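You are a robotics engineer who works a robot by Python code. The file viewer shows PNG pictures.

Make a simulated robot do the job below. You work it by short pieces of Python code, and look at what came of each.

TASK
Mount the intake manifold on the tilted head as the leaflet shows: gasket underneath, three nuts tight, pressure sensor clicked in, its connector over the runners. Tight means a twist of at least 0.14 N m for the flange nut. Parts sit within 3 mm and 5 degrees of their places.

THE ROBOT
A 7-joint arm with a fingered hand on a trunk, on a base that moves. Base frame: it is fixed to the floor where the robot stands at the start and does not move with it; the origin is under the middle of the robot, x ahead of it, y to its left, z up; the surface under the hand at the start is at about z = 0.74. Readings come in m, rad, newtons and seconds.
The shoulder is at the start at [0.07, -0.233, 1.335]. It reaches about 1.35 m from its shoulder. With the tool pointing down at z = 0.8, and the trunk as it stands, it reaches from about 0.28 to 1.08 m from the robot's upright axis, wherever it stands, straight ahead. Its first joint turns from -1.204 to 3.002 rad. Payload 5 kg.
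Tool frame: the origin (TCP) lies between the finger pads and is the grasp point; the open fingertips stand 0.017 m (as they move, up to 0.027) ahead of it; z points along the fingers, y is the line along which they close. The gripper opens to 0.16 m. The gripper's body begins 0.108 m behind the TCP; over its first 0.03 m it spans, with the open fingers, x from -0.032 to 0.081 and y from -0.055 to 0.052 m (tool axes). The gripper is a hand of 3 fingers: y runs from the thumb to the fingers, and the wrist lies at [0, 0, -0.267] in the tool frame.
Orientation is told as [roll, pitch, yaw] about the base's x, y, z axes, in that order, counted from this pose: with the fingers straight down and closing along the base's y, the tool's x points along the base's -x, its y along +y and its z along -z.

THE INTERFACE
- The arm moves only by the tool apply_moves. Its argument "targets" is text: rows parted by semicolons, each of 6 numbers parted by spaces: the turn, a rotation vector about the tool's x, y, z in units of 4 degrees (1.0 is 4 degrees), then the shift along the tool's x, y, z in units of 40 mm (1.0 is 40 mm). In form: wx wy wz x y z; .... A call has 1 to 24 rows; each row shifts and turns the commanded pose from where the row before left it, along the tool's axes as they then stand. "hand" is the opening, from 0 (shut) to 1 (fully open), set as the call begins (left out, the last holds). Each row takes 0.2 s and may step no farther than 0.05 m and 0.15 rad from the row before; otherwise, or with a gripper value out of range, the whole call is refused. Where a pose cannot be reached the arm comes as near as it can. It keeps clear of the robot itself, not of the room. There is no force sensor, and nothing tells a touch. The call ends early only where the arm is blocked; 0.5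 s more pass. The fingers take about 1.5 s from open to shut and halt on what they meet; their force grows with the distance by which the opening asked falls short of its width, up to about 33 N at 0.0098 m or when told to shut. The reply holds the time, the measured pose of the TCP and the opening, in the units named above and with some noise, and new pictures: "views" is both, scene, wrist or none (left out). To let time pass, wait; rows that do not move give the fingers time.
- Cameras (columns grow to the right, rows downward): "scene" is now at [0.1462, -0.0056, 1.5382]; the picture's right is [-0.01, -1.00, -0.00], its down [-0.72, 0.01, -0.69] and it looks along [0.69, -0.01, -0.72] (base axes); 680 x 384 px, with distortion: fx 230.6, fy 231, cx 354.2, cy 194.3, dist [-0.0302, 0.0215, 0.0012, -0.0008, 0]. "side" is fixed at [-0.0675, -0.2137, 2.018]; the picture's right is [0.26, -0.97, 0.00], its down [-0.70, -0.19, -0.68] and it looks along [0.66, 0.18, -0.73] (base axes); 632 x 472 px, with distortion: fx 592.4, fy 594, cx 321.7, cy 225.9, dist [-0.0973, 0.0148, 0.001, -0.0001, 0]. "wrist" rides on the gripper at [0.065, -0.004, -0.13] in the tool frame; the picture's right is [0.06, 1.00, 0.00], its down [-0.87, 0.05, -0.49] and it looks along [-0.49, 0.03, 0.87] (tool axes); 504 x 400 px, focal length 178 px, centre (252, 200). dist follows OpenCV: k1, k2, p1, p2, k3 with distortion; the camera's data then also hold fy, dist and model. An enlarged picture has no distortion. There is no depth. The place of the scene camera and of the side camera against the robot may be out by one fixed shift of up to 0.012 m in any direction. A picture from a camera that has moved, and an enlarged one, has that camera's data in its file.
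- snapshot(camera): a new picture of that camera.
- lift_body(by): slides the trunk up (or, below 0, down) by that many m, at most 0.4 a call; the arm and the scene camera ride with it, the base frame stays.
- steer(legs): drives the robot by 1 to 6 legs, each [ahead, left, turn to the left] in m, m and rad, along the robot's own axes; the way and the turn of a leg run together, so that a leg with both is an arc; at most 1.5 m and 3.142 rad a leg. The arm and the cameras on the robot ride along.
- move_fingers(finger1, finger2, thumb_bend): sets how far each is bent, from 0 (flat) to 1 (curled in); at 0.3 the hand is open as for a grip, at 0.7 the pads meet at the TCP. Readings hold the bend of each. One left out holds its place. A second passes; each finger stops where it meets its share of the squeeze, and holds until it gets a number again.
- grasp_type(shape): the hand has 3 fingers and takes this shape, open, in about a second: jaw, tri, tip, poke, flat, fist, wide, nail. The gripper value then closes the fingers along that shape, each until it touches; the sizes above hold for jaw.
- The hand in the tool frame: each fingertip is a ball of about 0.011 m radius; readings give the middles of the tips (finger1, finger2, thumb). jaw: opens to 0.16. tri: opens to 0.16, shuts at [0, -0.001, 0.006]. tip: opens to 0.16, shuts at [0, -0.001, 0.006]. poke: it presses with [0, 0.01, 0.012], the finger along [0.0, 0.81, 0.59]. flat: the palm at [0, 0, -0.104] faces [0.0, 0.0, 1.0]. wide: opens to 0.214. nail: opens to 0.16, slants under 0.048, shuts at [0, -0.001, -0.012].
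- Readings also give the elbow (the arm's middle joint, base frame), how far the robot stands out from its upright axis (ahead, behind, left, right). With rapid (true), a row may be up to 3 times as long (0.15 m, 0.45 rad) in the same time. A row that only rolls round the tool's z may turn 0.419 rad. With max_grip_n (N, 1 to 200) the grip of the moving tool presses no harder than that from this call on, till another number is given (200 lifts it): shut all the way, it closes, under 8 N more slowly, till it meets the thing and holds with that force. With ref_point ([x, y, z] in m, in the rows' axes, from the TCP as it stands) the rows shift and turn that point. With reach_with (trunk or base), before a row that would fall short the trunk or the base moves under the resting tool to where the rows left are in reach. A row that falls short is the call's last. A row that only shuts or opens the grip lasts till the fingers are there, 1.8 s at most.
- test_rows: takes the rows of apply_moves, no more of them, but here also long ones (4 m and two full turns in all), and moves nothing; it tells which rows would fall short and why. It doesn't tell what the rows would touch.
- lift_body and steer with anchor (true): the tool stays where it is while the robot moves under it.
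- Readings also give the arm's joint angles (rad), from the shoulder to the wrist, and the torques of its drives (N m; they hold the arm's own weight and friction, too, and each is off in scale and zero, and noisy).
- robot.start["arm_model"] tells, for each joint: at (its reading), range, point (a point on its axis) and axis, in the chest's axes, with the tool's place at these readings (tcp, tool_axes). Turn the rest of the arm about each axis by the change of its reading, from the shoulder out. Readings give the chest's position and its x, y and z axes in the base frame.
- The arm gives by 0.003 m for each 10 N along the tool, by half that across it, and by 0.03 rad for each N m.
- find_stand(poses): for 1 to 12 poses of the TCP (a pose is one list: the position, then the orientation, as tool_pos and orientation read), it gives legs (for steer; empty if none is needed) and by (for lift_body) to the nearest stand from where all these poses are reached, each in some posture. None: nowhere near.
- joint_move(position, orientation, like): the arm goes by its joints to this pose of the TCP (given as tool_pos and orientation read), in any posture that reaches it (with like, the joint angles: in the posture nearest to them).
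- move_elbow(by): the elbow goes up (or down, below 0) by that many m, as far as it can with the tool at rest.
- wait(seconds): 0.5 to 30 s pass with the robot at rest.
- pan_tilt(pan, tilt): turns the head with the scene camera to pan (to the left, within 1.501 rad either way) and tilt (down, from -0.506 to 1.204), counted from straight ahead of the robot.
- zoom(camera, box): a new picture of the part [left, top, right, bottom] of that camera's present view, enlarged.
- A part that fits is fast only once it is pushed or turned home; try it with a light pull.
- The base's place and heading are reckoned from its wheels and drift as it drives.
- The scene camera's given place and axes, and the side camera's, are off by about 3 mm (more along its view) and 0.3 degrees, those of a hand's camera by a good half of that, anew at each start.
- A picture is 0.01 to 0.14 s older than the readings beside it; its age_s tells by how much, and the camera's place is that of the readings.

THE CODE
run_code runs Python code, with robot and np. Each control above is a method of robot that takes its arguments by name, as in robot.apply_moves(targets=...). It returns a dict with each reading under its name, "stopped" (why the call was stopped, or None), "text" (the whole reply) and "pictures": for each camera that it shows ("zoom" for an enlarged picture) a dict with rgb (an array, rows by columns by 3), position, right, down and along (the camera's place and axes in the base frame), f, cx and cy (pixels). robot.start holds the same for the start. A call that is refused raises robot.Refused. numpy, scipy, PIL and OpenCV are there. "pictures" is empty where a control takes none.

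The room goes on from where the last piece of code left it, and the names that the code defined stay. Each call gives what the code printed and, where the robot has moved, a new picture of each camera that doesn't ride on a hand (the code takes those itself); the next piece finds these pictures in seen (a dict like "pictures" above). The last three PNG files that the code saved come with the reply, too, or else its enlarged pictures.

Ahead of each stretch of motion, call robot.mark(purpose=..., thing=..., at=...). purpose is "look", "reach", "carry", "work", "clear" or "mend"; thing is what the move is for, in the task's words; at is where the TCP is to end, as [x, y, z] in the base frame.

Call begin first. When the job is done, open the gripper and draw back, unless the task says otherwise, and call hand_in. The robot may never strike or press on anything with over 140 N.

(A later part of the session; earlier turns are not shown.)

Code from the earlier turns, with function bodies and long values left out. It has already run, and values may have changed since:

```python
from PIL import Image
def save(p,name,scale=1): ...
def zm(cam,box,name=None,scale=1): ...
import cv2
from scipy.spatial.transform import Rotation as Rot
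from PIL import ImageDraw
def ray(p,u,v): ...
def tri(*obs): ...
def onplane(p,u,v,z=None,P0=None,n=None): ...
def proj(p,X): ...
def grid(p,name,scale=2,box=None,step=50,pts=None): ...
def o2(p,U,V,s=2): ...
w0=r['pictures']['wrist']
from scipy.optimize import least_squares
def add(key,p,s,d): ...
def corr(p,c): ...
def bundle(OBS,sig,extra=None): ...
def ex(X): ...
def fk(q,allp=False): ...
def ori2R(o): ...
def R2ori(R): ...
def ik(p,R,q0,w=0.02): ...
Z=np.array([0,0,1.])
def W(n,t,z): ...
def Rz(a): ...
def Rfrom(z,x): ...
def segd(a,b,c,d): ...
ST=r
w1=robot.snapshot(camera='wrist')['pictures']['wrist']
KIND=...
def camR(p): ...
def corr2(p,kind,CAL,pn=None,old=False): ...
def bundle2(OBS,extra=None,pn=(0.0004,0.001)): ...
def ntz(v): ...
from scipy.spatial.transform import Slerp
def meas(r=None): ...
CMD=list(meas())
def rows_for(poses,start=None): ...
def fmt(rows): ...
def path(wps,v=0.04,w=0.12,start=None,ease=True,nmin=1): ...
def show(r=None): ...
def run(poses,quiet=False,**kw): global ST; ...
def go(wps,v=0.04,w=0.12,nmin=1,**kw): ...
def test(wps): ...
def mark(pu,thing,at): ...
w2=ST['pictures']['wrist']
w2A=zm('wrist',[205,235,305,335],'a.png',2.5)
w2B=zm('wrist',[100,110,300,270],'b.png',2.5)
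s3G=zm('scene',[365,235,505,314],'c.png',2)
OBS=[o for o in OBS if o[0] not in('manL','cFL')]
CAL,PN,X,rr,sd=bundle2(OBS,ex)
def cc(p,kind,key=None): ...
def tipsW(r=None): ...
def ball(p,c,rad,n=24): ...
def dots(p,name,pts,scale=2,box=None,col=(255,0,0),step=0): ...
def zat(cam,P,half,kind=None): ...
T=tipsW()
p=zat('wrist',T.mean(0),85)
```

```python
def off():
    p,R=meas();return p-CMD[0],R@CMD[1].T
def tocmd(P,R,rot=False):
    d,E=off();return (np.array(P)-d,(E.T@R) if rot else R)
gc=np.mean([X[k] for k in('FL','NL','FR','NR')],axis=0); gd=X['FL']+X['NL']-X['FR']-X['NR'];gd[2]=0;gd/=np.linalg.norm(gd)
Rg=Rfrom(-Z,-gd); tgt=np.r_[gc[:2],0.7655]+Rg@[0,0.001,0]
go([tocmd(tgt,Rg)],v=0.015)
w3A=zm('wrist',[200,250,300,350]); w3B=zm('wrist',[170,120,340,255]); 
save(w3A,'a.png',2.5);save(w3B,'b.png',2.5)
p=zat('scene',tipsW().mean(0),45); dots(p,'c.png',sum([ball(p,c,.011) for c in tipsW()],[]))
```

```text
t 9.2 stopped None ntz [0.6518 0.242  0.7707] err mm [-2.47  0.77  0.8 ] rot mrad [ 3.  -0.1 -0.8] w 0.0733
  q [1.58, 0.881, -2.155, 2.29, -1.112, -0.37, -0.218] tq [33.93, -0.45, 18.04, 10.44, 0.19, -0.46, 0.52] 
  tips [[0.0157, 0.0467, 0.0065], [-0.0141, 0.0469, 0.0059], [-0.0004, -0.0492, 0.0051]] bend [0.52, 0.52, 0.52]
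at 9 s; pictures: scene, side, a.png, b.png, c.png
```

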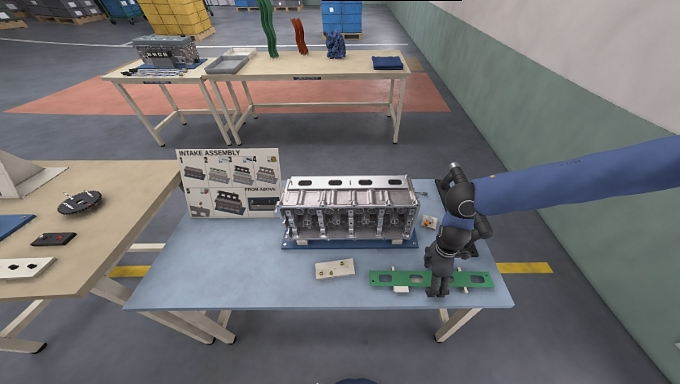

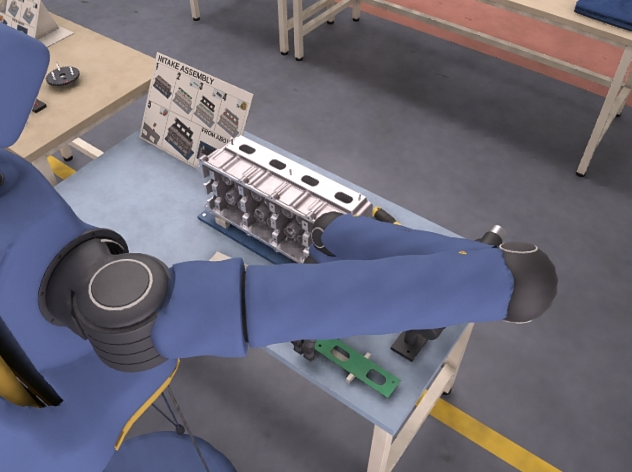

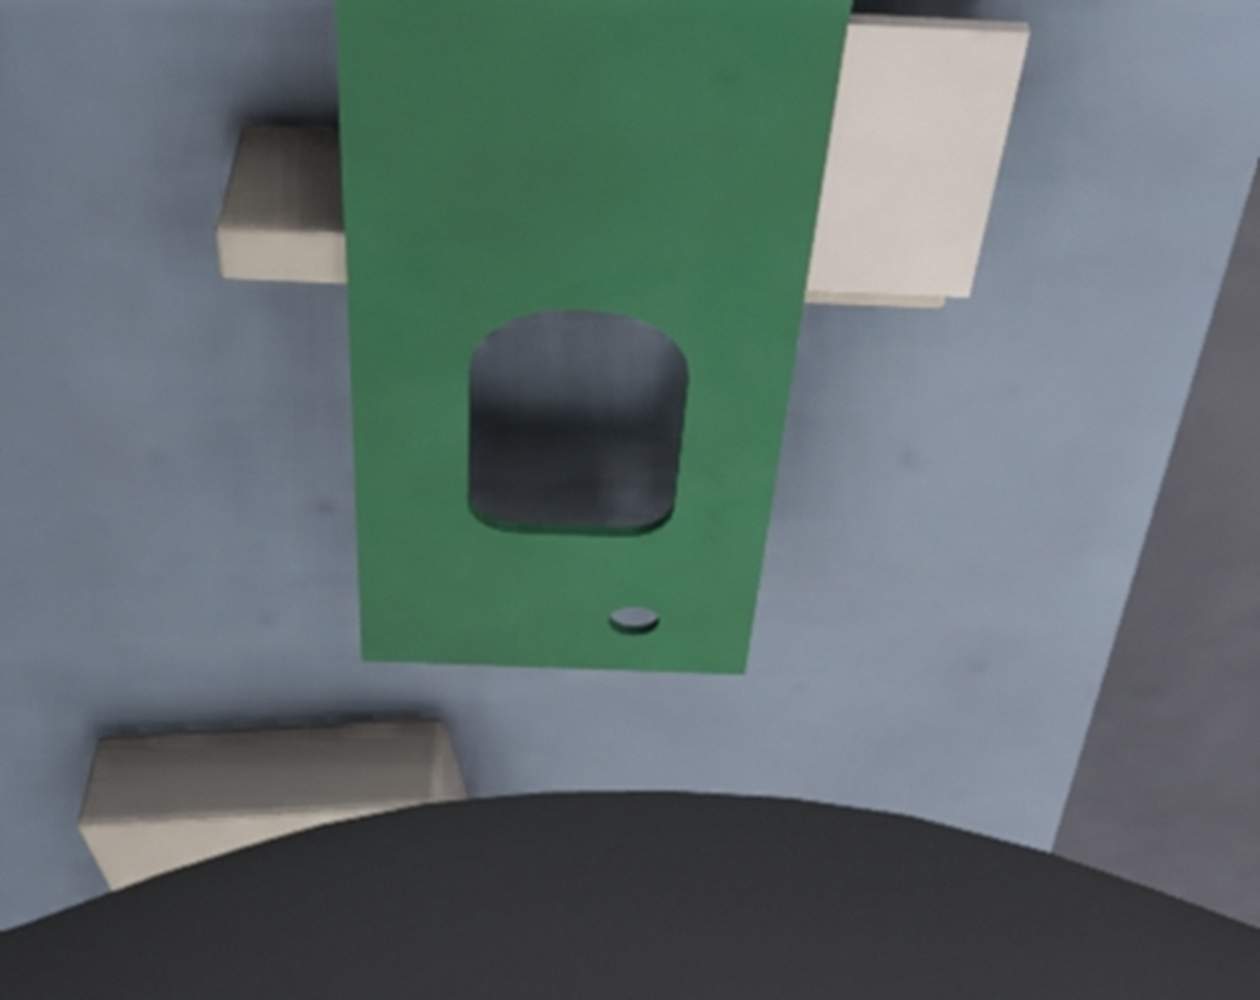

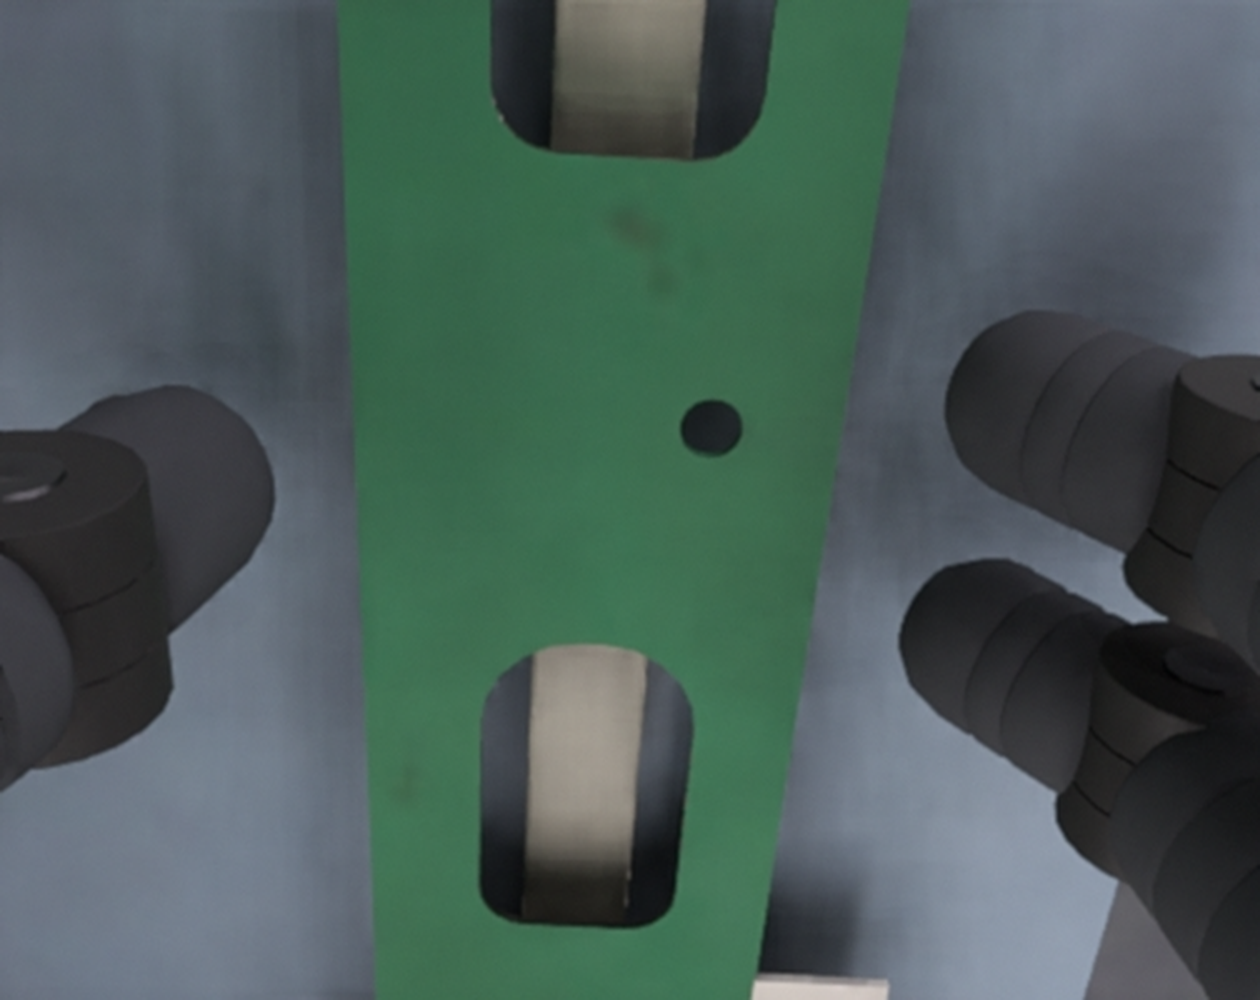

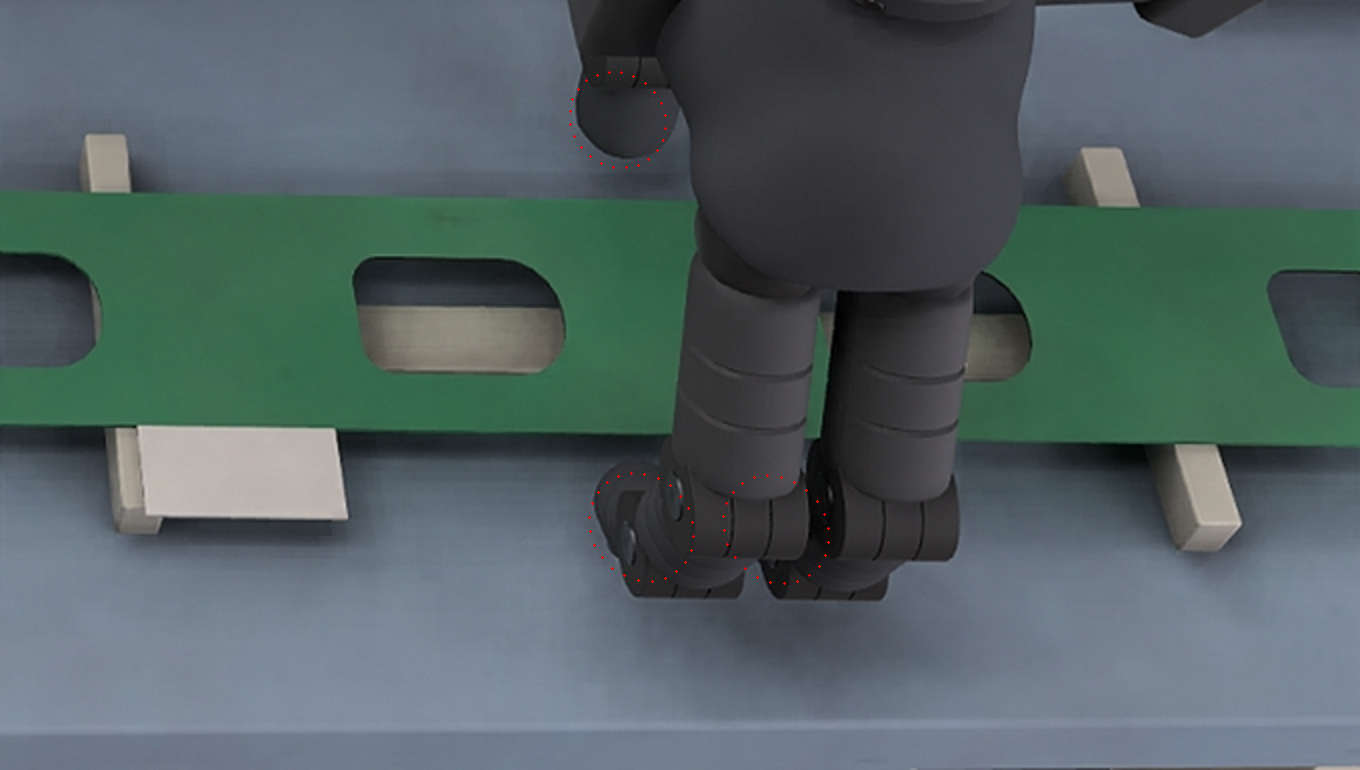

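```python
print(w2['position'],w2A['position'],w2B['position'],w3A['position'],w3B['position'])
print(ST['text'])
p,R=meas(); print('cam in tool',R.T@(w3A['position']-p),R.T@camR(w3A))
p,R=meas(robot.start); print('cam in tool',R.T@(w0['position']-p),R.T@camR(w0))
KIND.update(wrist3=('wrist',False))
add('wrist3',w3A,2.5,{'FL':(362,660),'NL':(745,674),'h1':(634,620),'tabNR':(1029,27),'tabFR':(847,23),'trFR':(80,825)})
add('wrist3',w3B,2.5,{'h2':(712,428),'tabNR':(888,985),'tabFR':(753,981)})
CAL,PN,X,rr,sd=bundle2(OBS,ex)
print(CAL,PN,sd[:21],sep='\n')
for k in 's1top s2top s3top FL NL FR NR h1 h2 h3'.split(): print(k,X[k],ntz(X[k]))
print([(a,b,np.round(r,1)) for a,b,r in rr if np.linalg.norm(r)>0.9 and b in('wrist2','wrist3')])
```

```text
[ 0.6718 -0.0746  0.9316] [ 0.6718 -0.0746  0.9316] [ 0.6718 -0.0746  0.9316] [ 0.6761 -0.0651  0.8994] [ 0.6761 -0.0651  0.8994]
clock: 9.2
tool_pos: [0.6953, -0.0028, 0.7707]
orientation: [0.0, -0.003, 1.189]
width: 0.0733
shape: jaw
bend: [0.52, 0.52, 0.52]
fingertips: [[0.0157, 0.0467, 0.0065], [-0.0141, 0.0469, 0.0059], [-0.0004, -0.0492, 0.0051]]
joint angles: [1.58, 0.881, -2.155, 2.29, -1.112, -0.37, -0.218]
joint torques: [33.93, -0.45, 18.04, 10.44, 0.19, -0.46, 0.52]
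elbow: [0.5292, -0.3493, 1.3183]
joints allow a turn about the tool's z of: [3.142, -2.793]
trunk travel left (down, up): [-0.725, 0.215]
robot x, y, heading: [0.3313, 0.4142, -0.347]
stands out: [0.591, 0.28, 0.28, 0.747]
chest position: [0.3336, 0.4084, 1.3343]
chest axes: [[0.939, -0.344, -0.0037], [0.344, 0.9389, 0.0045], [0.0019, -0.0055, 1.0]]
head pan, tilt: [-0.014, 0.798]
cam in tool [ 0.0646 -0.0054 -0.1289] [[ 0.0602 -0.8699 -0.4895]
 [ 0.9982  0.0542  0.0265]
 [ 0.0035 -0.4902  0.8716]]
cam in tool [ 0.064  -0.0043 -0.13  ] [[ 0.0614 -0.8686 -0.4917]
 [ 0.9981  0.0529  0.0312]
 [-0.0011 -0.4927  0.8702]]
{'wrist': array([ 0.0016, -0.0001, -0.0001, -0.0021, -0.0021,  0.0005]), 'scene': array([-0.0021, -0.005 ,  0.0011, -0.0039, -0.0041,  0.0006]), 'side': array([-0.0001, -0.004 ,  0.009 , -0.0033, -0.0024, -0.003 ]), 'drift': array([-0.003 , -0.008 ,  0.0085])}
{'scene': array([ 0.0001,  0.    , -0.0001, -0.0001, -0.0013, -0.0002]), 'side': array([ 0.    ,  0.    , -0.    , -0.    ,  0.0001,  0.0001]), 'wrist': array([-0.0002, -0.    , -0.0001,  0.0002,  0.0009,  0.0002]), 'scene2': array([-0.0001,  0.0001,  0.0003,  0.0002,  0.0006,  0.0004]), 'wrist1': array([ 0.0002, -0.    ,  0.0002, -0.0004, -0.0006,  0.0005]), 'wrist2': array([ 0.0002,  0.0003, -0.0008, -0.0008,  0.0001, -0.0031]), 'scene3': array([ 0.    , -0.0001, -0.0002,  0.0003,  0.0002, -0.0001]), 'wrist3': array([-0.0003, -0.0004,  0.0005,  0.0011, -0.0003,  0.0002])}
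[0.0008 0.0012 0.0017 0.0013 0.0018 0.0025 0.0019 0.0019 0.002  0.0019 0.0022 0.0022 0.0026 0.0024 0.0028 0.0017 0.0024 0.0024 0.001  0.0012 0.001 ]
s1top [1.0926 0.3587 1.0061] [0.8965 0.7202 1.0061]
s2top [1.0193 0.1673 1.0059] [0.8953 0.5153 1.0059]
s3top [ 0.9755 -0.0258  1.0057] [0.9222 0.319  1.0057]
FL [0.8014 0.1809 0.7597] [0.6865 0.4513 0.7597]
NL [0.7497 0.2017 0.7596] [0.6308 0.4526 0.7596]
FR [ 0.6426 -0.2152  0.7598] [0.6772 0.0247 0.7598]
NR [ 0.591  -0.1947  0.7597] [0.6217 0.0257 0.7597]
h1 [0.7607 0.1834 0.7597] [0.6476 0.4393 0.7597]
h2 [ 0.6823 -0.0065  0.76  ] [0.6409 0.234  0.76  ]
h3 [ 0.6333 -0.1987  0.7603] [0.6627 0.0369 0.7603]
[]
at 9 s; pictures: none, as the robot has not moved
```

```python
go([(CMD[0]+W(.001,0,-.006),CMD[1])],nmin=2)
run([(CMD[0],CMD[1])],hand=0.0,max_grip_n=16)
w4A=zm('wrist',[200,250,300,350]); w4B=zm('wrist',[170,120,340,255]); 
save(w4A,'a.png',2);save(w4B,'b.png',2)
```

```text
t 10.0 stopped None ntz [0.6536 0.2416 0.7643] err mm [-1.71  0.36  0.4 ] rot mrad [ 3.  -0.1 -0.8] w 0.0733
  q [1.569, 0.878, -2.155, 2.278, -1.107, -0.374, -0.227] tq [34.14, 0.48, 18.54, 11.05, 0.32, -0.63, 0.34] 
  tips [[0.0157, 0.0467, 0.0065], [-0.0141, 0.0469, 0.0059], [-0.0004, -0.0492, 0.0051]] bend [0.52, 0.52, 0.52]
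t 11.5 stopped None ntz [0.6551 0.2412 0.7653] err mm [-0.18 -0.03  1.4 ] rot mrad [ 3.  -2.1 -0.9] w 0.051
  q [1.569, 0.878, -2.155, 2.279, -1.107, -0.375, -0.227] tq [33.81, 0.73, 16.86, 10.68, 0.18, -0.36, 0.47] 
  tips [[0.0154, 0.0361, 0.0061], [-0.0146, 0.0354, 0.0051], [-0.0004, -0.0365, 0.0037]] bend [0.57, 0.57, 0.57]
at 12 s; pictures: scene, side, a.png, b.png
```

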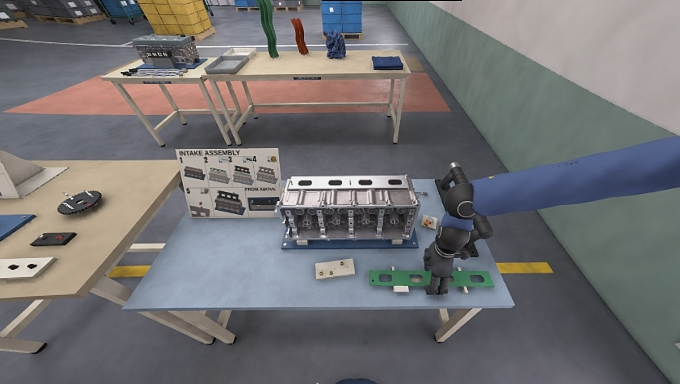

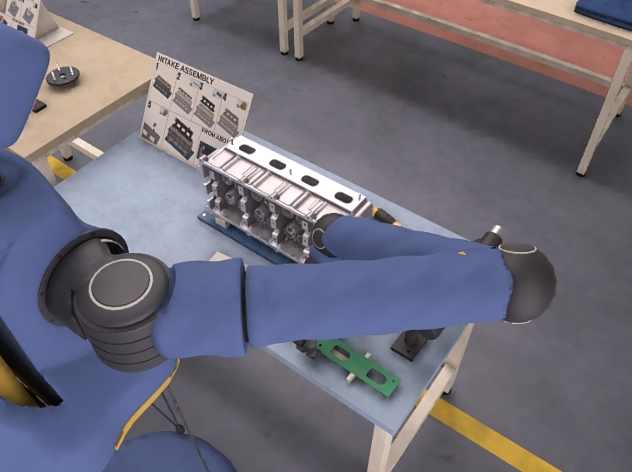

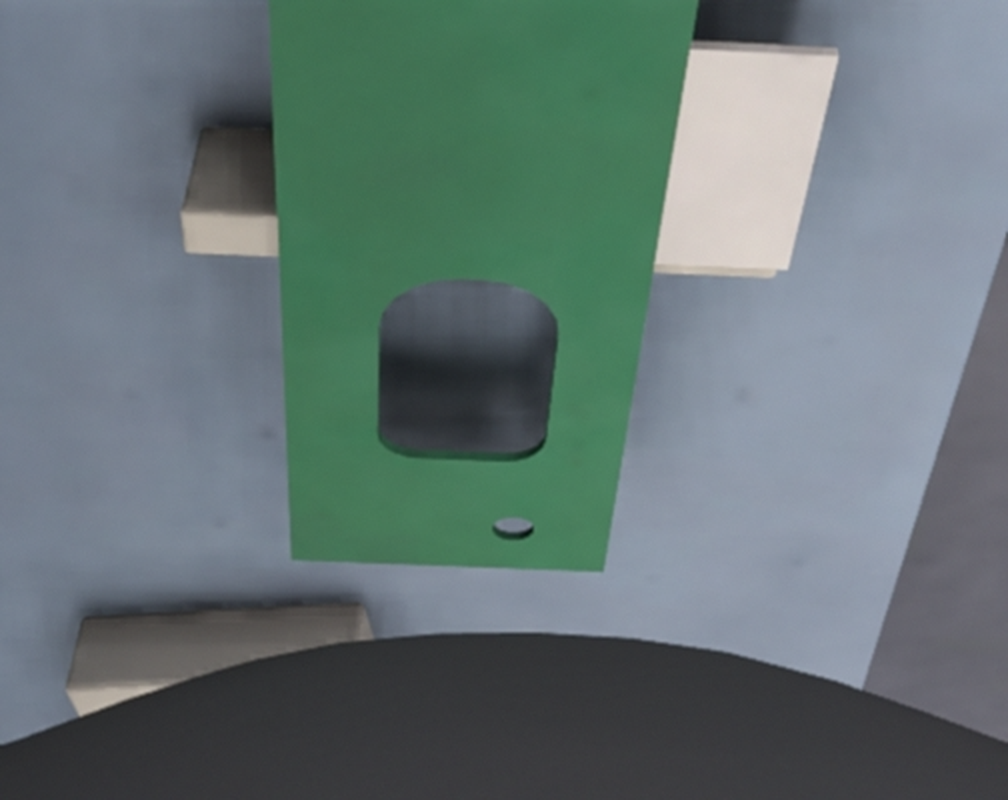

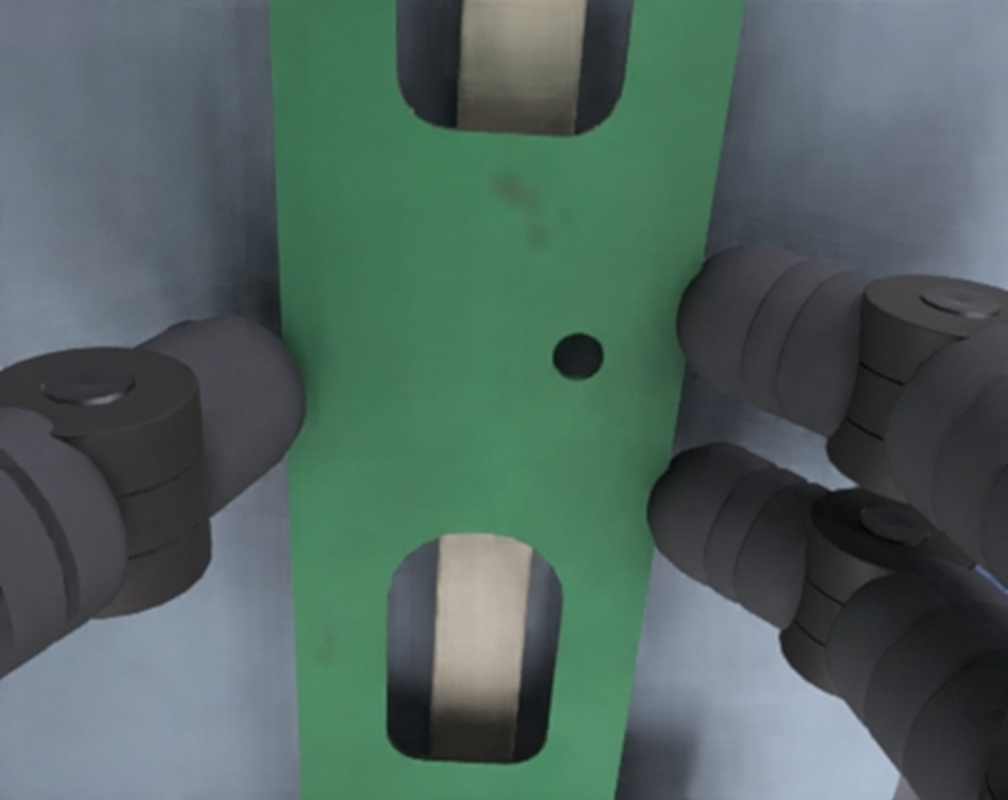

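```python
mark('carry','gasket',W(.909,.517,1.0))
go([(CMD[0]+[0,0,.04],CMD[1])],v=0.012)
w5A=zm('wrist',[200,250,300,350]); w5B=zm('wrist',[170,120,340,255]); 
save(w5A,'a.png',2);save(w5B,'b.png',2)
```

```text
t 12.8 stopped None ntz [0.6547 0.2417 0.8056] err mm [-0.58  0.47  1.7 ] rot mrad [ 3.  -2.1 -0.9] w 0.0379
  q [1.628, 0.895, -2.126, 2.33, -1.162, -0.321, -0.18] tq [33.27, -1.43, 17.93, 9.67, 0.07, -0.48, 0.42] 
  tips [[0.0146, 0.03, 0.0063], [-0.015, 0.0291, 0.0062], [-0.0005, -0.0298, 0.0042]] bend [0.61, 0.61, 0.61]
at 13 s; pictures: scene, side, a.png, b.png
```

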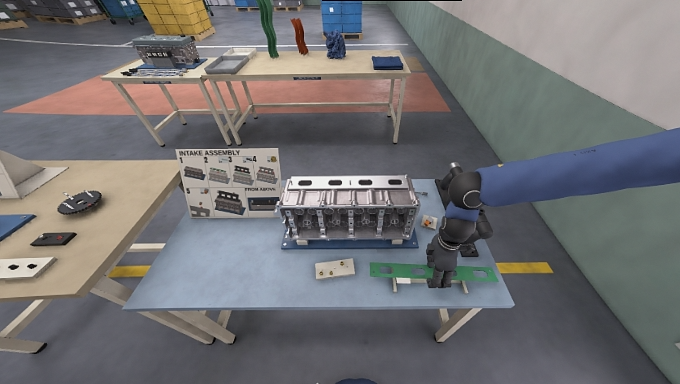

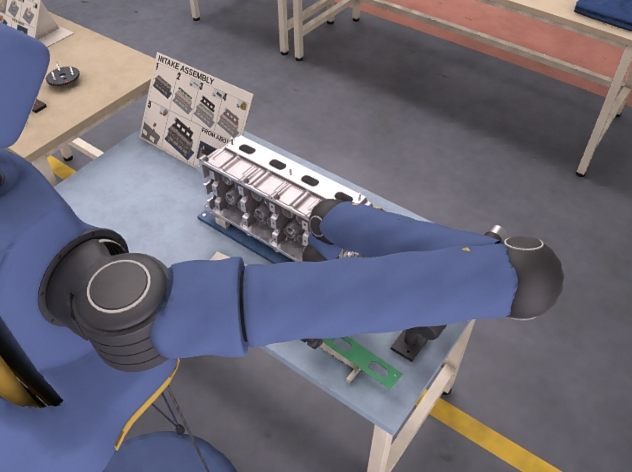

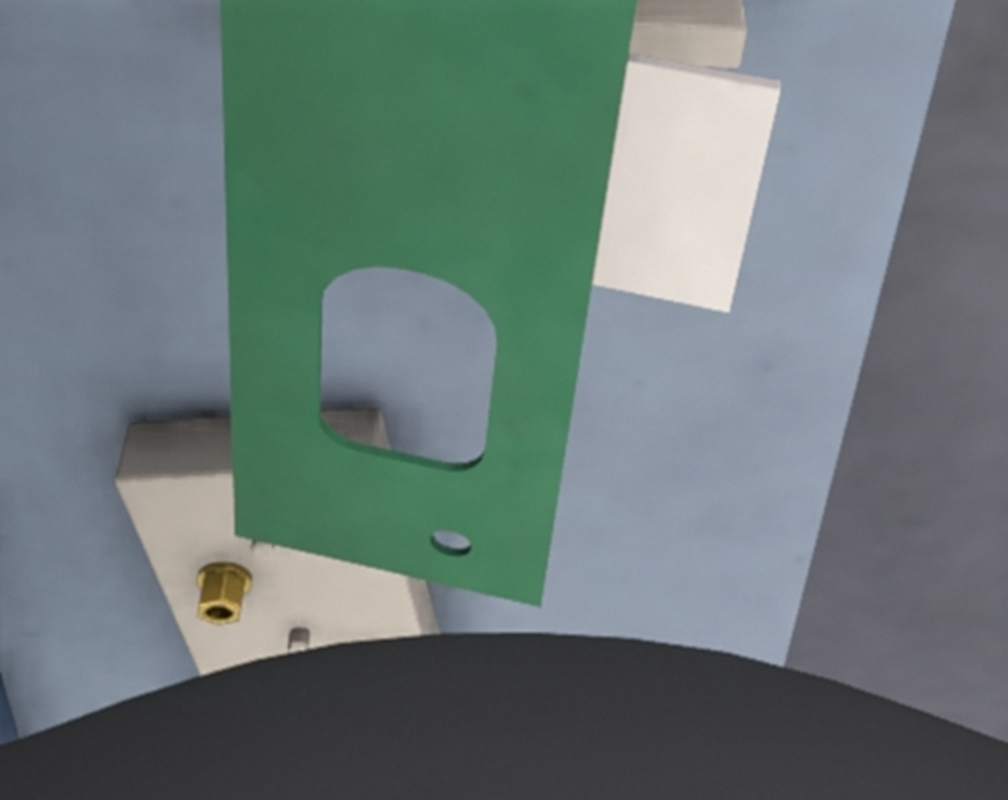

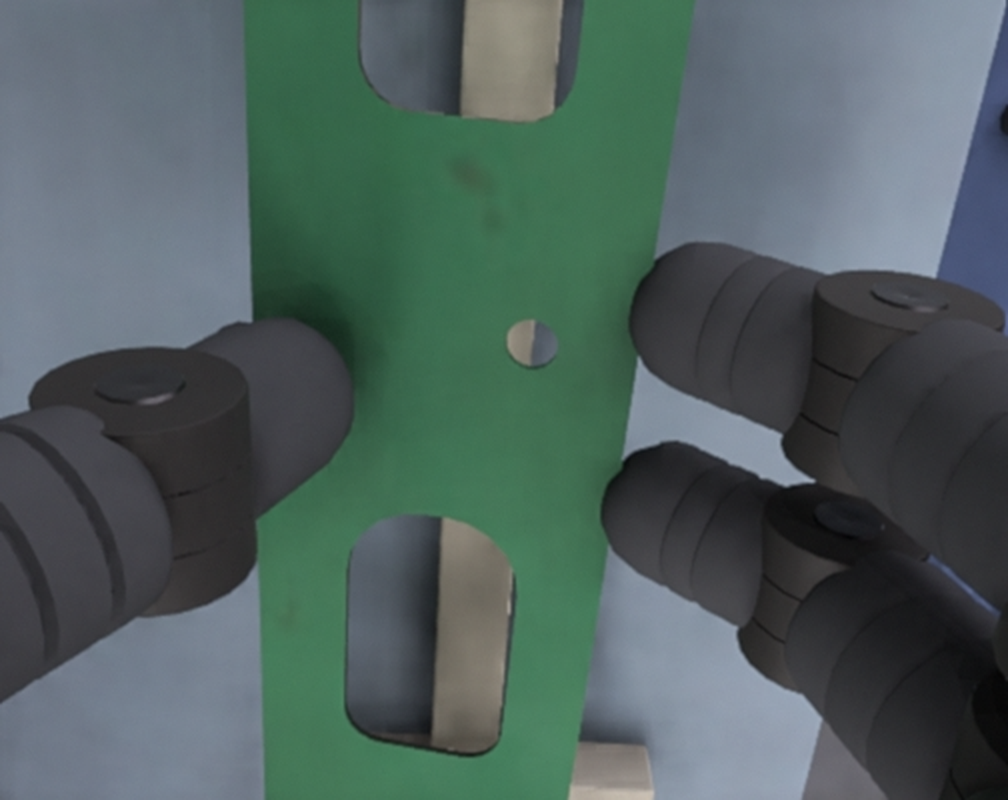

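```python
GK=['FL','NL','FR','NR','h1','h2','h3','tabNR','tabFR']
gc=np.mean([X[k] for k in('FL','NL','FR','NR')],axis=0); gd=X['FL']+X['NL']-X['FR']-X['NR'];gd[2]=0;gd/=np.linalg.norm(gd)
Rgm=np.c_[np.cross(gd,Z),gd,Z]
GM={k:np.r_[(Rgm.T@(X[k]-gc))[:2],0] for k in GK}; print(GM)
s5G=zm('scene',[365,230,505,309],'a.png',2)
p=zat('scene',tipsW().mean(0),30); save(p,'b.png',2)
p=zat('side',tipsW().mean(0),60); save(p,'c.png',2)
```

```text
{'FL': array([0.0279, 0.2134, 0.    ]), 'NL': array([-0.0279,  0.2134,  0.    ]), 'FR': array([ 0.0278, -0.2133,  0.    ]), 'NR': array([-0.0278, -0.2135,  0.    ]), 'h1': array([-0.0109,  0.2006,  0.    ]), 'h2': array([-0.013 , -0.0049,  0.    ]), 'h3': array([ 0.013 , -0.2015,  0.    ]), 'tabNR': array([-0.0478,  0.0816,  0.    ]), 'tabFR': array([-0.0278,  0.0816,  0.    ])}
at 13 s; pictures: a.png, b.png, c.png
```

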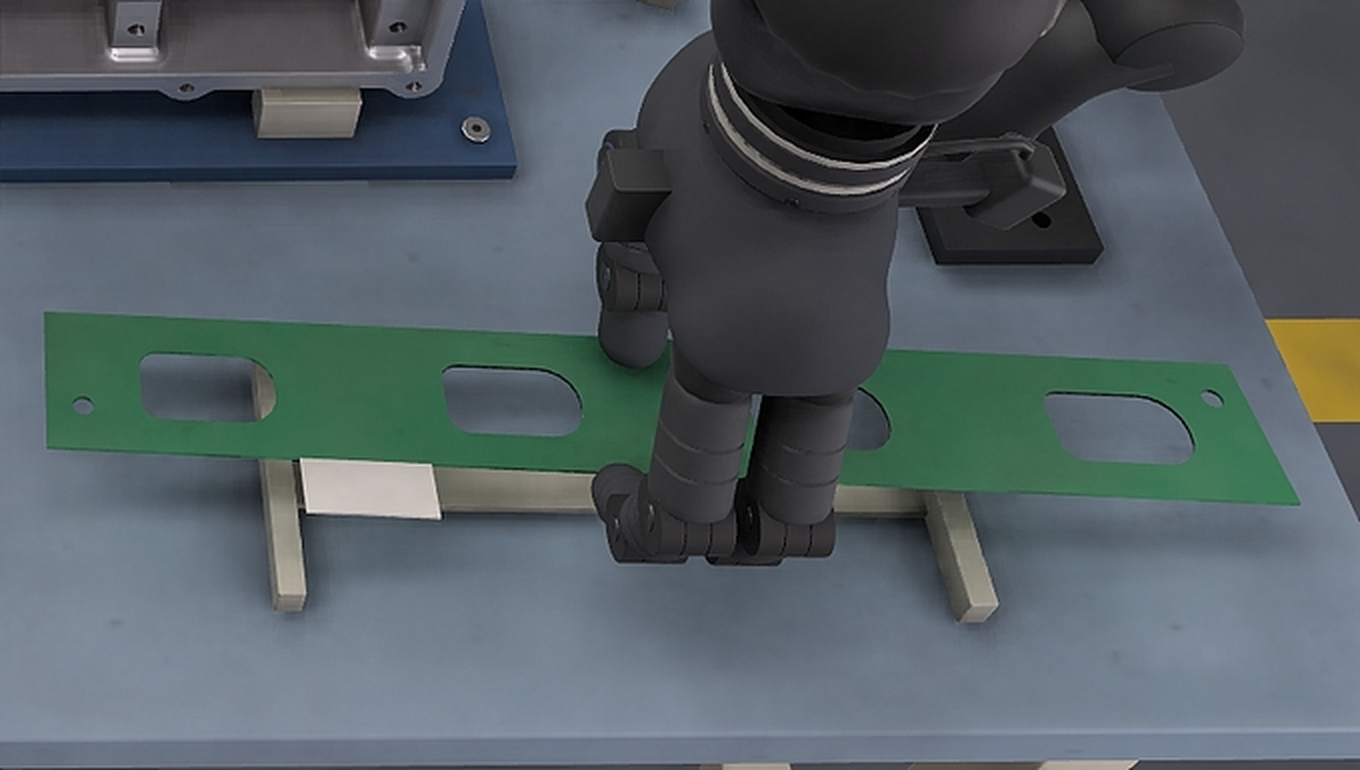

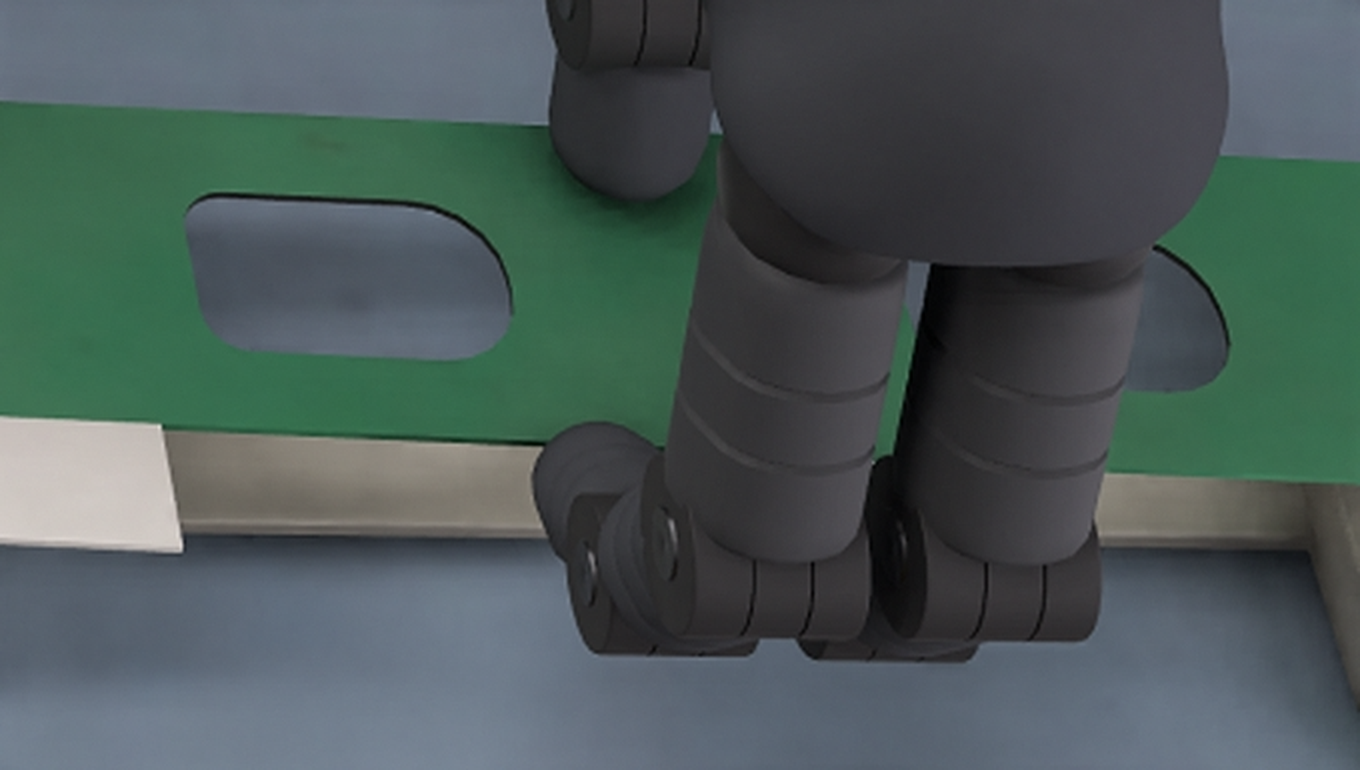

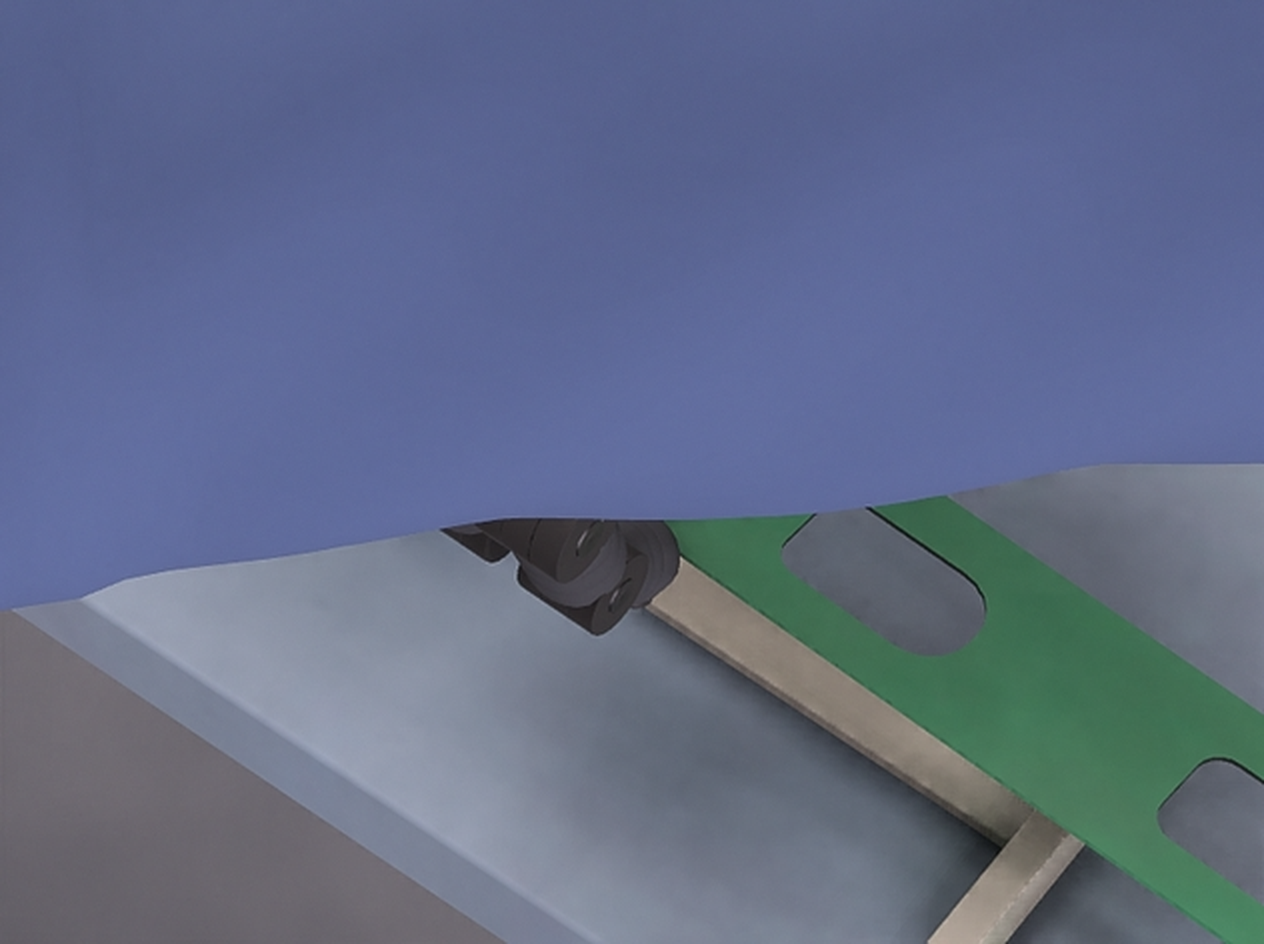

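```python
CT=[]
def note_ct(pic,r=None):
    p,R=meas(r);CT.append(np.r_[R.T@(pic['position']-p),Rot.from_matrix(R.T@camR(pic)).as_rotvec()])
note_ct(w0,robot.start);note_ct(w5A)
def rd(pos,ori): return {'tool_pos':pos,'orientation':ori}
note_ct(w1,rd([0.969,0.1396,1.1761],[0.001,0.003,-0.351]));note_ct(w2,rd([0.6918,-0.0121,0.8006],[-0.002,-0.001,1.189]));note_ct(w3A,rd([0.6953,-0.0028,0.7707],[0,-0.003,1.189]))
print(np.array(CT))
def ctm():
    a=np.array(CT);return a[:,:3].mean(0),Rot.from_rotvec(a[:,3:]).mean().as_matrix()
def intool(pic):
    t,R=ctm();q=dict(pic);q.update(position=t,right=R[:,0],down=R[:,1],along=R[:,2]);return cc(q,'wrist')
def toolfromcam(pic):
    t,R=ctm();Rt=camR(pic)@R.T;return np.array(pic['position'])-Rt@t,Rt
def fitpose(model,obs,t0,R0_,verbose=True):
    def f(x):
        R=Rot.from_rotvec(x[3:]).as_matrix()@R0_;return np.concatenate([proj(p,t0+x[:3]+R@model[k])-[u,v] for k,p,u,v in obs])
    s=least_squares(f,np.zeros(6),x_scale=.001,loss='soft_l1',f_scale=.5)
    if verbose: print('res',np.round(s.fun,1))
    return t0+s.x[:3],Rot.from_rotvec(s.x[3:]).as_matrix()@R0_
def ob(p,s,d): return [(k,p,(U+.5)/s-.5,(V+.5)/s-.5) for k,(U,V) in d.items()]
o=ob(cc(w5A,'wrist'),2,{'FL':(235,536),'NL':(541,606),'h1':(450,543),'tabNR':(780,88),'tabFR':(628,61)})+ob(cc(w5B,'wrist'),2,{'h2':(532,344)})
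o+=ob(cc(s5G,'scene'),2,{'FL':(44,311),'NL':(47,447),'FR':(1227,365),'NR':(1300,504),'h1':(83,405),'h3':(1212,398),'tabNR':(441,517),'tabFR':(432,463)})
tg,Rgk=fitpose(GM,o,gc+[0,0,.04],Rgm)
p,R=toolfromcam(w5A); print(ntz(tg),'rot',np.degrees(ntz(Rot.from_matrix(Rgk@Rgm.T).as_rotvec())))
print('far edge in tool',R.T@(tg+Rgk@[.0278,0,0]-p),'near',R.T@(tg+Rgk@[-.0278,0,0]-p))
```

```text
[[ 0.064  -0.0043 -0.13   -0.4135 -0.3872  1.4734]
 [ 0.0645 -0.0051 -0.1289 -0.4092 -0.3869  1.4726]
 [ 0.0653 -0.0046 -0.1279 -0.4101 -0.3875  1.4729]
 [ 0.0653 -0.005  -0.1311 -0.4124 -0.3879  1.4708]
 [ 0.0646 -0.0054 -0.1289 -0.4076 -0.389   1.4738]]
res [-0.2 -0.  -0.2  0.3 -0.1  0.3 -0.2  0.1 -0.6 -0.6 -0.2  1.1  0.2  1.7  0.2  1.4  0.1 -0.1  0.3 -0.1  0.1  1.7  0.   0.4  0.3  1.1  0.1  1.7]
[0.6618 0.2378 0.7956] rot [ 1.6294  9.4221 -0.9933]
far edge in tool [ 0.0043 -0.0343  0.0141] near [0.0034 0.0205 0.0048]
at 13 s; pictures: none, as the robot has not moved
```

```python
ST=robot.wait(seconds=2); show()
w6A=zm('wrist',[200,250,300,350]); note_ct(w6A)
def shift(a,b,box):
    A=cv2.cvtColor(a['rgb'],cv2.COLOR_RGB2GRAY).astype(np.float32)[box[1]:box[3],box[0]:box[2]];B=cv2.cvtColor(b['rgb'],cv2.COLOR_RGB2GRAY).astype(np.float32)[box[1]:box[3],box[0]:box[2]]
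    M=np.eye(2,3,dtype=np.float32);c,M=cv2.findTransformECC(A,B,M,cv2.MOTION_TRANSLATION);return M[:,2],c
print(shift(w5A,w6A,(205,255,245,290)),shift(w5A,w6A,(255,285,290,312)),shift(w5A,w6A,(345,135,385,170)))
save(w6A,'a.png',2)
```

```text
t 14.8 stopped None ntz [0.6546 0.2419 0.8053] err mm [-0.74  0.62  1.4 ] rot mrad [ 3.  -0.1 -0.8] w 0.0379
  q [1.627, 0.894, -2.126, 2.328, -1.162, -0.321, -0.18] tq [34.0, -0.7, 18.77, 9.52, 0.27, -0.41, 0.42] 
  tips [[0.0146, 0.03, 0.0063], [-0.015, 0.0291, 0.0062], [-0.0005, -0.0298, 0.0042]] bend [0.61, 0.61, 0.61]
(array([-0.0737,  0.0974], dtype=float32), 0.9686038050564729) (array([-0.1222,  0.0451], dtype=float32), 0.9885988761955186) (array([-0.0024,  0.0148], dtype=float32), 0.9991920626540998)
at 15 s; pictures: scene, side, a.png
```

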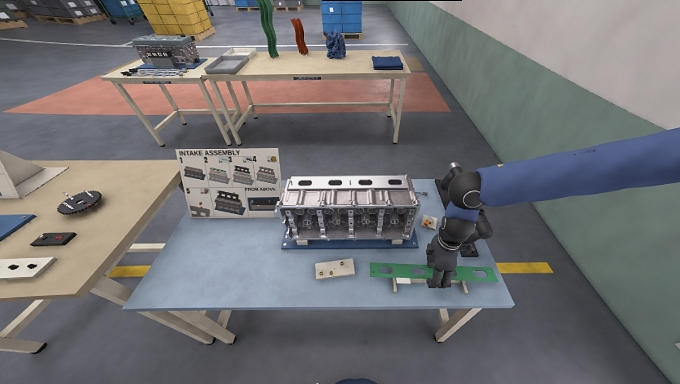

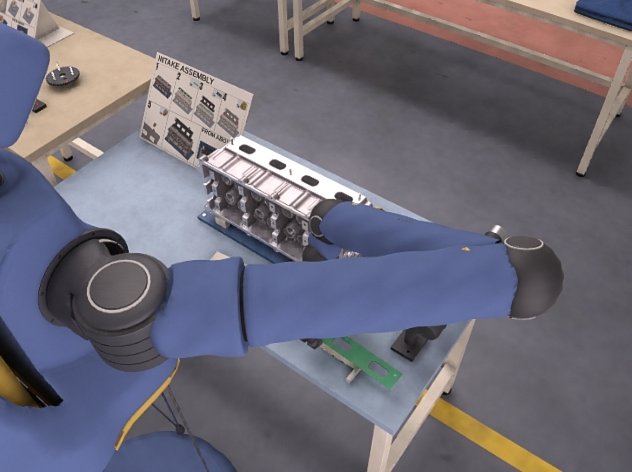

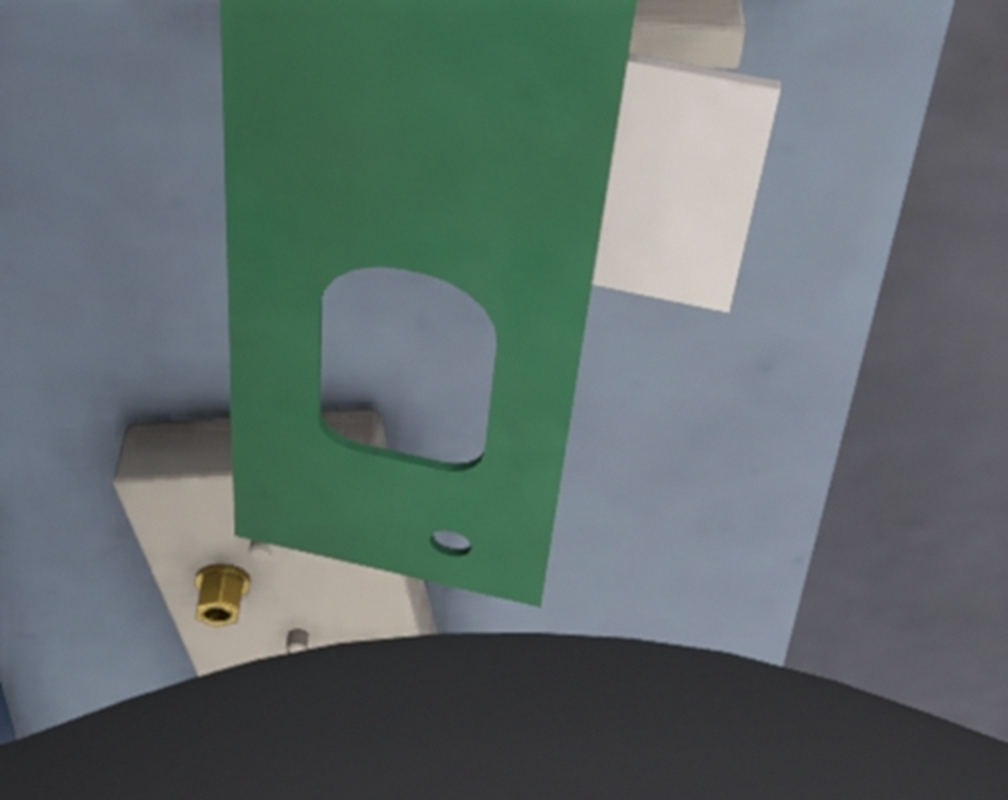

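```python
p,R=toolfromcam(w5A); GinT=(R.T@(tg-p),R.T@Rgk)
def fit2d(A,B):
    A=np.array(A)[:,:2];B=np.array(B)[:,:2];a=A-A.mean(0);b=B-B.mean(0)
    an=np.arctan2((a[:,0]*b[:,1]-a[:,1]*b[:,0]).sum(),(a*b).sum());R=Rz(an);t=B.mean(0)-R[:2,:2]@A.mean(0)
    return t,R,(A@R[:2,:2].T+t-B)
SB=[X['s%dtop'%i] for i in(1,2,3)]
t2,Rh,res=fit2d([GM['h%d'%i] for i in(1,2,3)],SB);print(t2,res*1e3,np.degrees(np.arctan2(Rh[1,0],Rh[0,0])))
def toolfor(inT,t,R):
    Rt=R@inT[1].T;return np.array(t)-Rt@inT[0],Rt
Pf,Rf=toolfor(GinT,np.r_[t2,1.006+.012],Rh)
sl=Slerp([0,1],Rot.from_matrix([CMD[1],Rf]))
wps=[(W(.675,.33,.97),sl(.35).as_matrix()),(W(.79,.47,1.065),sl(.8).as_matrix()),(Pf+[0,0,.02],Rf),(Pf,Rf)]
print(ntz(Pf)); go(wps,v=0.03)
w7=robot.snapshot(camera='wrist')['pictures']['wrist'];note_ct(w7);save(w7,'a.png',2)
```

```text
[1.0332 0.1673] [[ 0.1411  0.3936]
 [-0.0577 -0.0686]
 [-0.0834 -0.3251]] -20.34497299505718
[0.8998 0.524  1.0262]
t 19.0 stopped None ntz [0.8984 0.5224 1.0239] err mm [-1.32 -1.59 -2.3 ] rot mrad [ 1.2  0.1 -3.8] w 0.038
  q [1.986, 0.291, -2.018, 1.899, -1.169, 0.105, -0.007] tq [48.48, 2.62, 22.13, 0.32, 0.18, -0.96, 0.53] 
  tips [[0.0146, 0.03, 0.0063], [-0.015, 0.0291, 0.0062], [0.0001, -0.0283, 0.0042]] bend [0.61, 0.61, 0.61]
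at 19 s; pictures: scene, side, a.png
```

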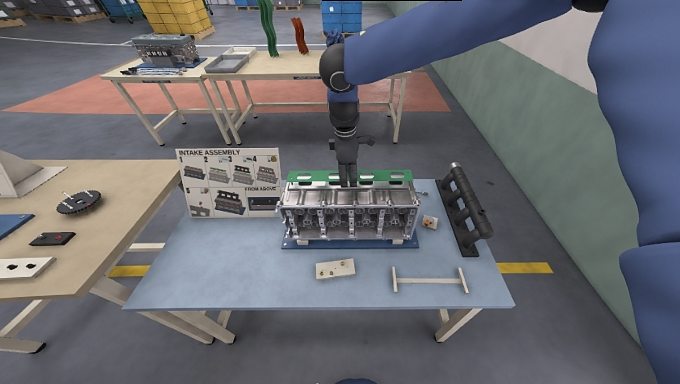

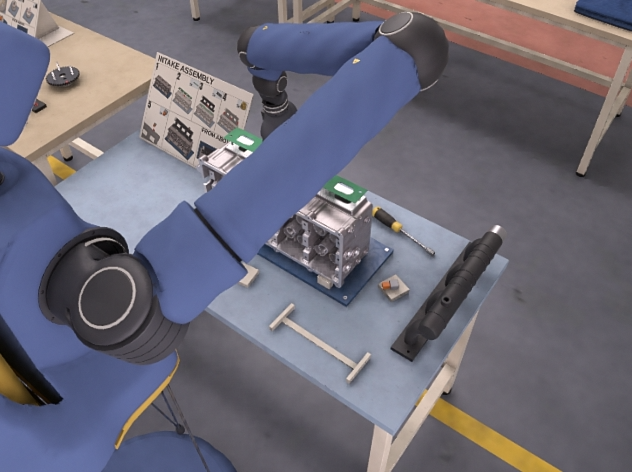

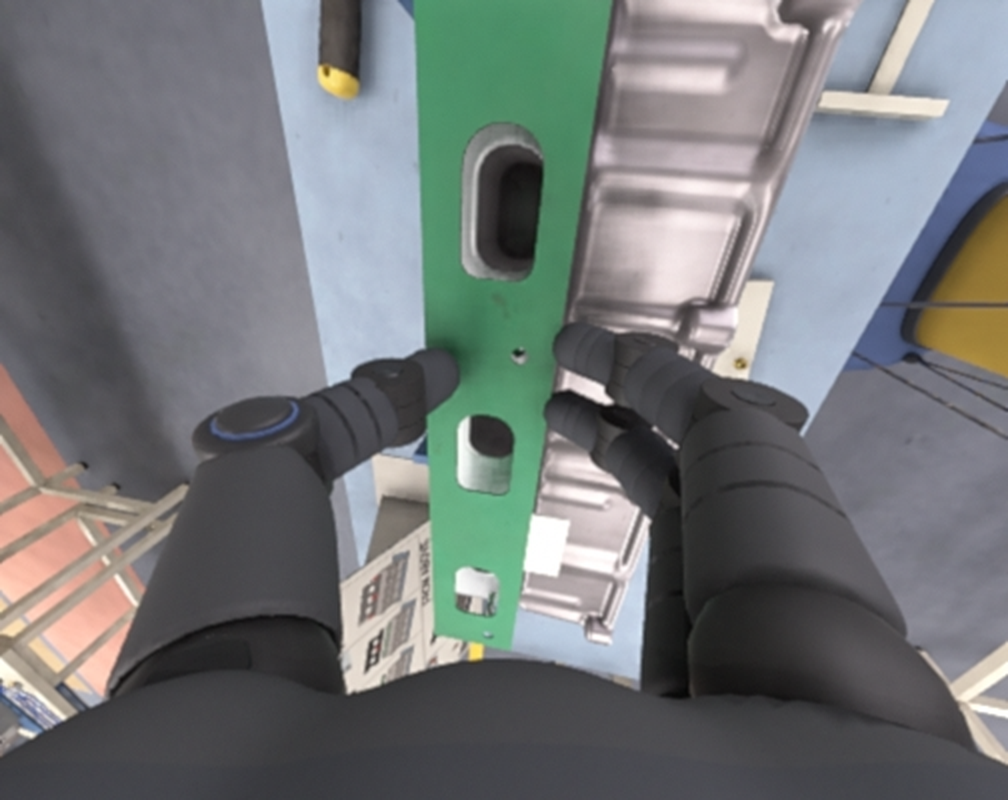

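```python
def zset():
    return dict(sL=zm('scene',[270,156,350,201]),sR=zm('scene',[345,156,425,201]),dL=zm('side',[195,110,300,189]),dR=zm('side',[290,160,395,239]),wF=zm('wrist',[205,270,289,337]),wM=zm('wrist',[215,140,299,207]))
z7=zset()
save(z7['sL'],'a.png',2);save(z7['sR'],'b.png',2);save(z7['dL'],'c.png',2)
```

```text
at 19 s; pictures: a.png, b.png, c.png
```

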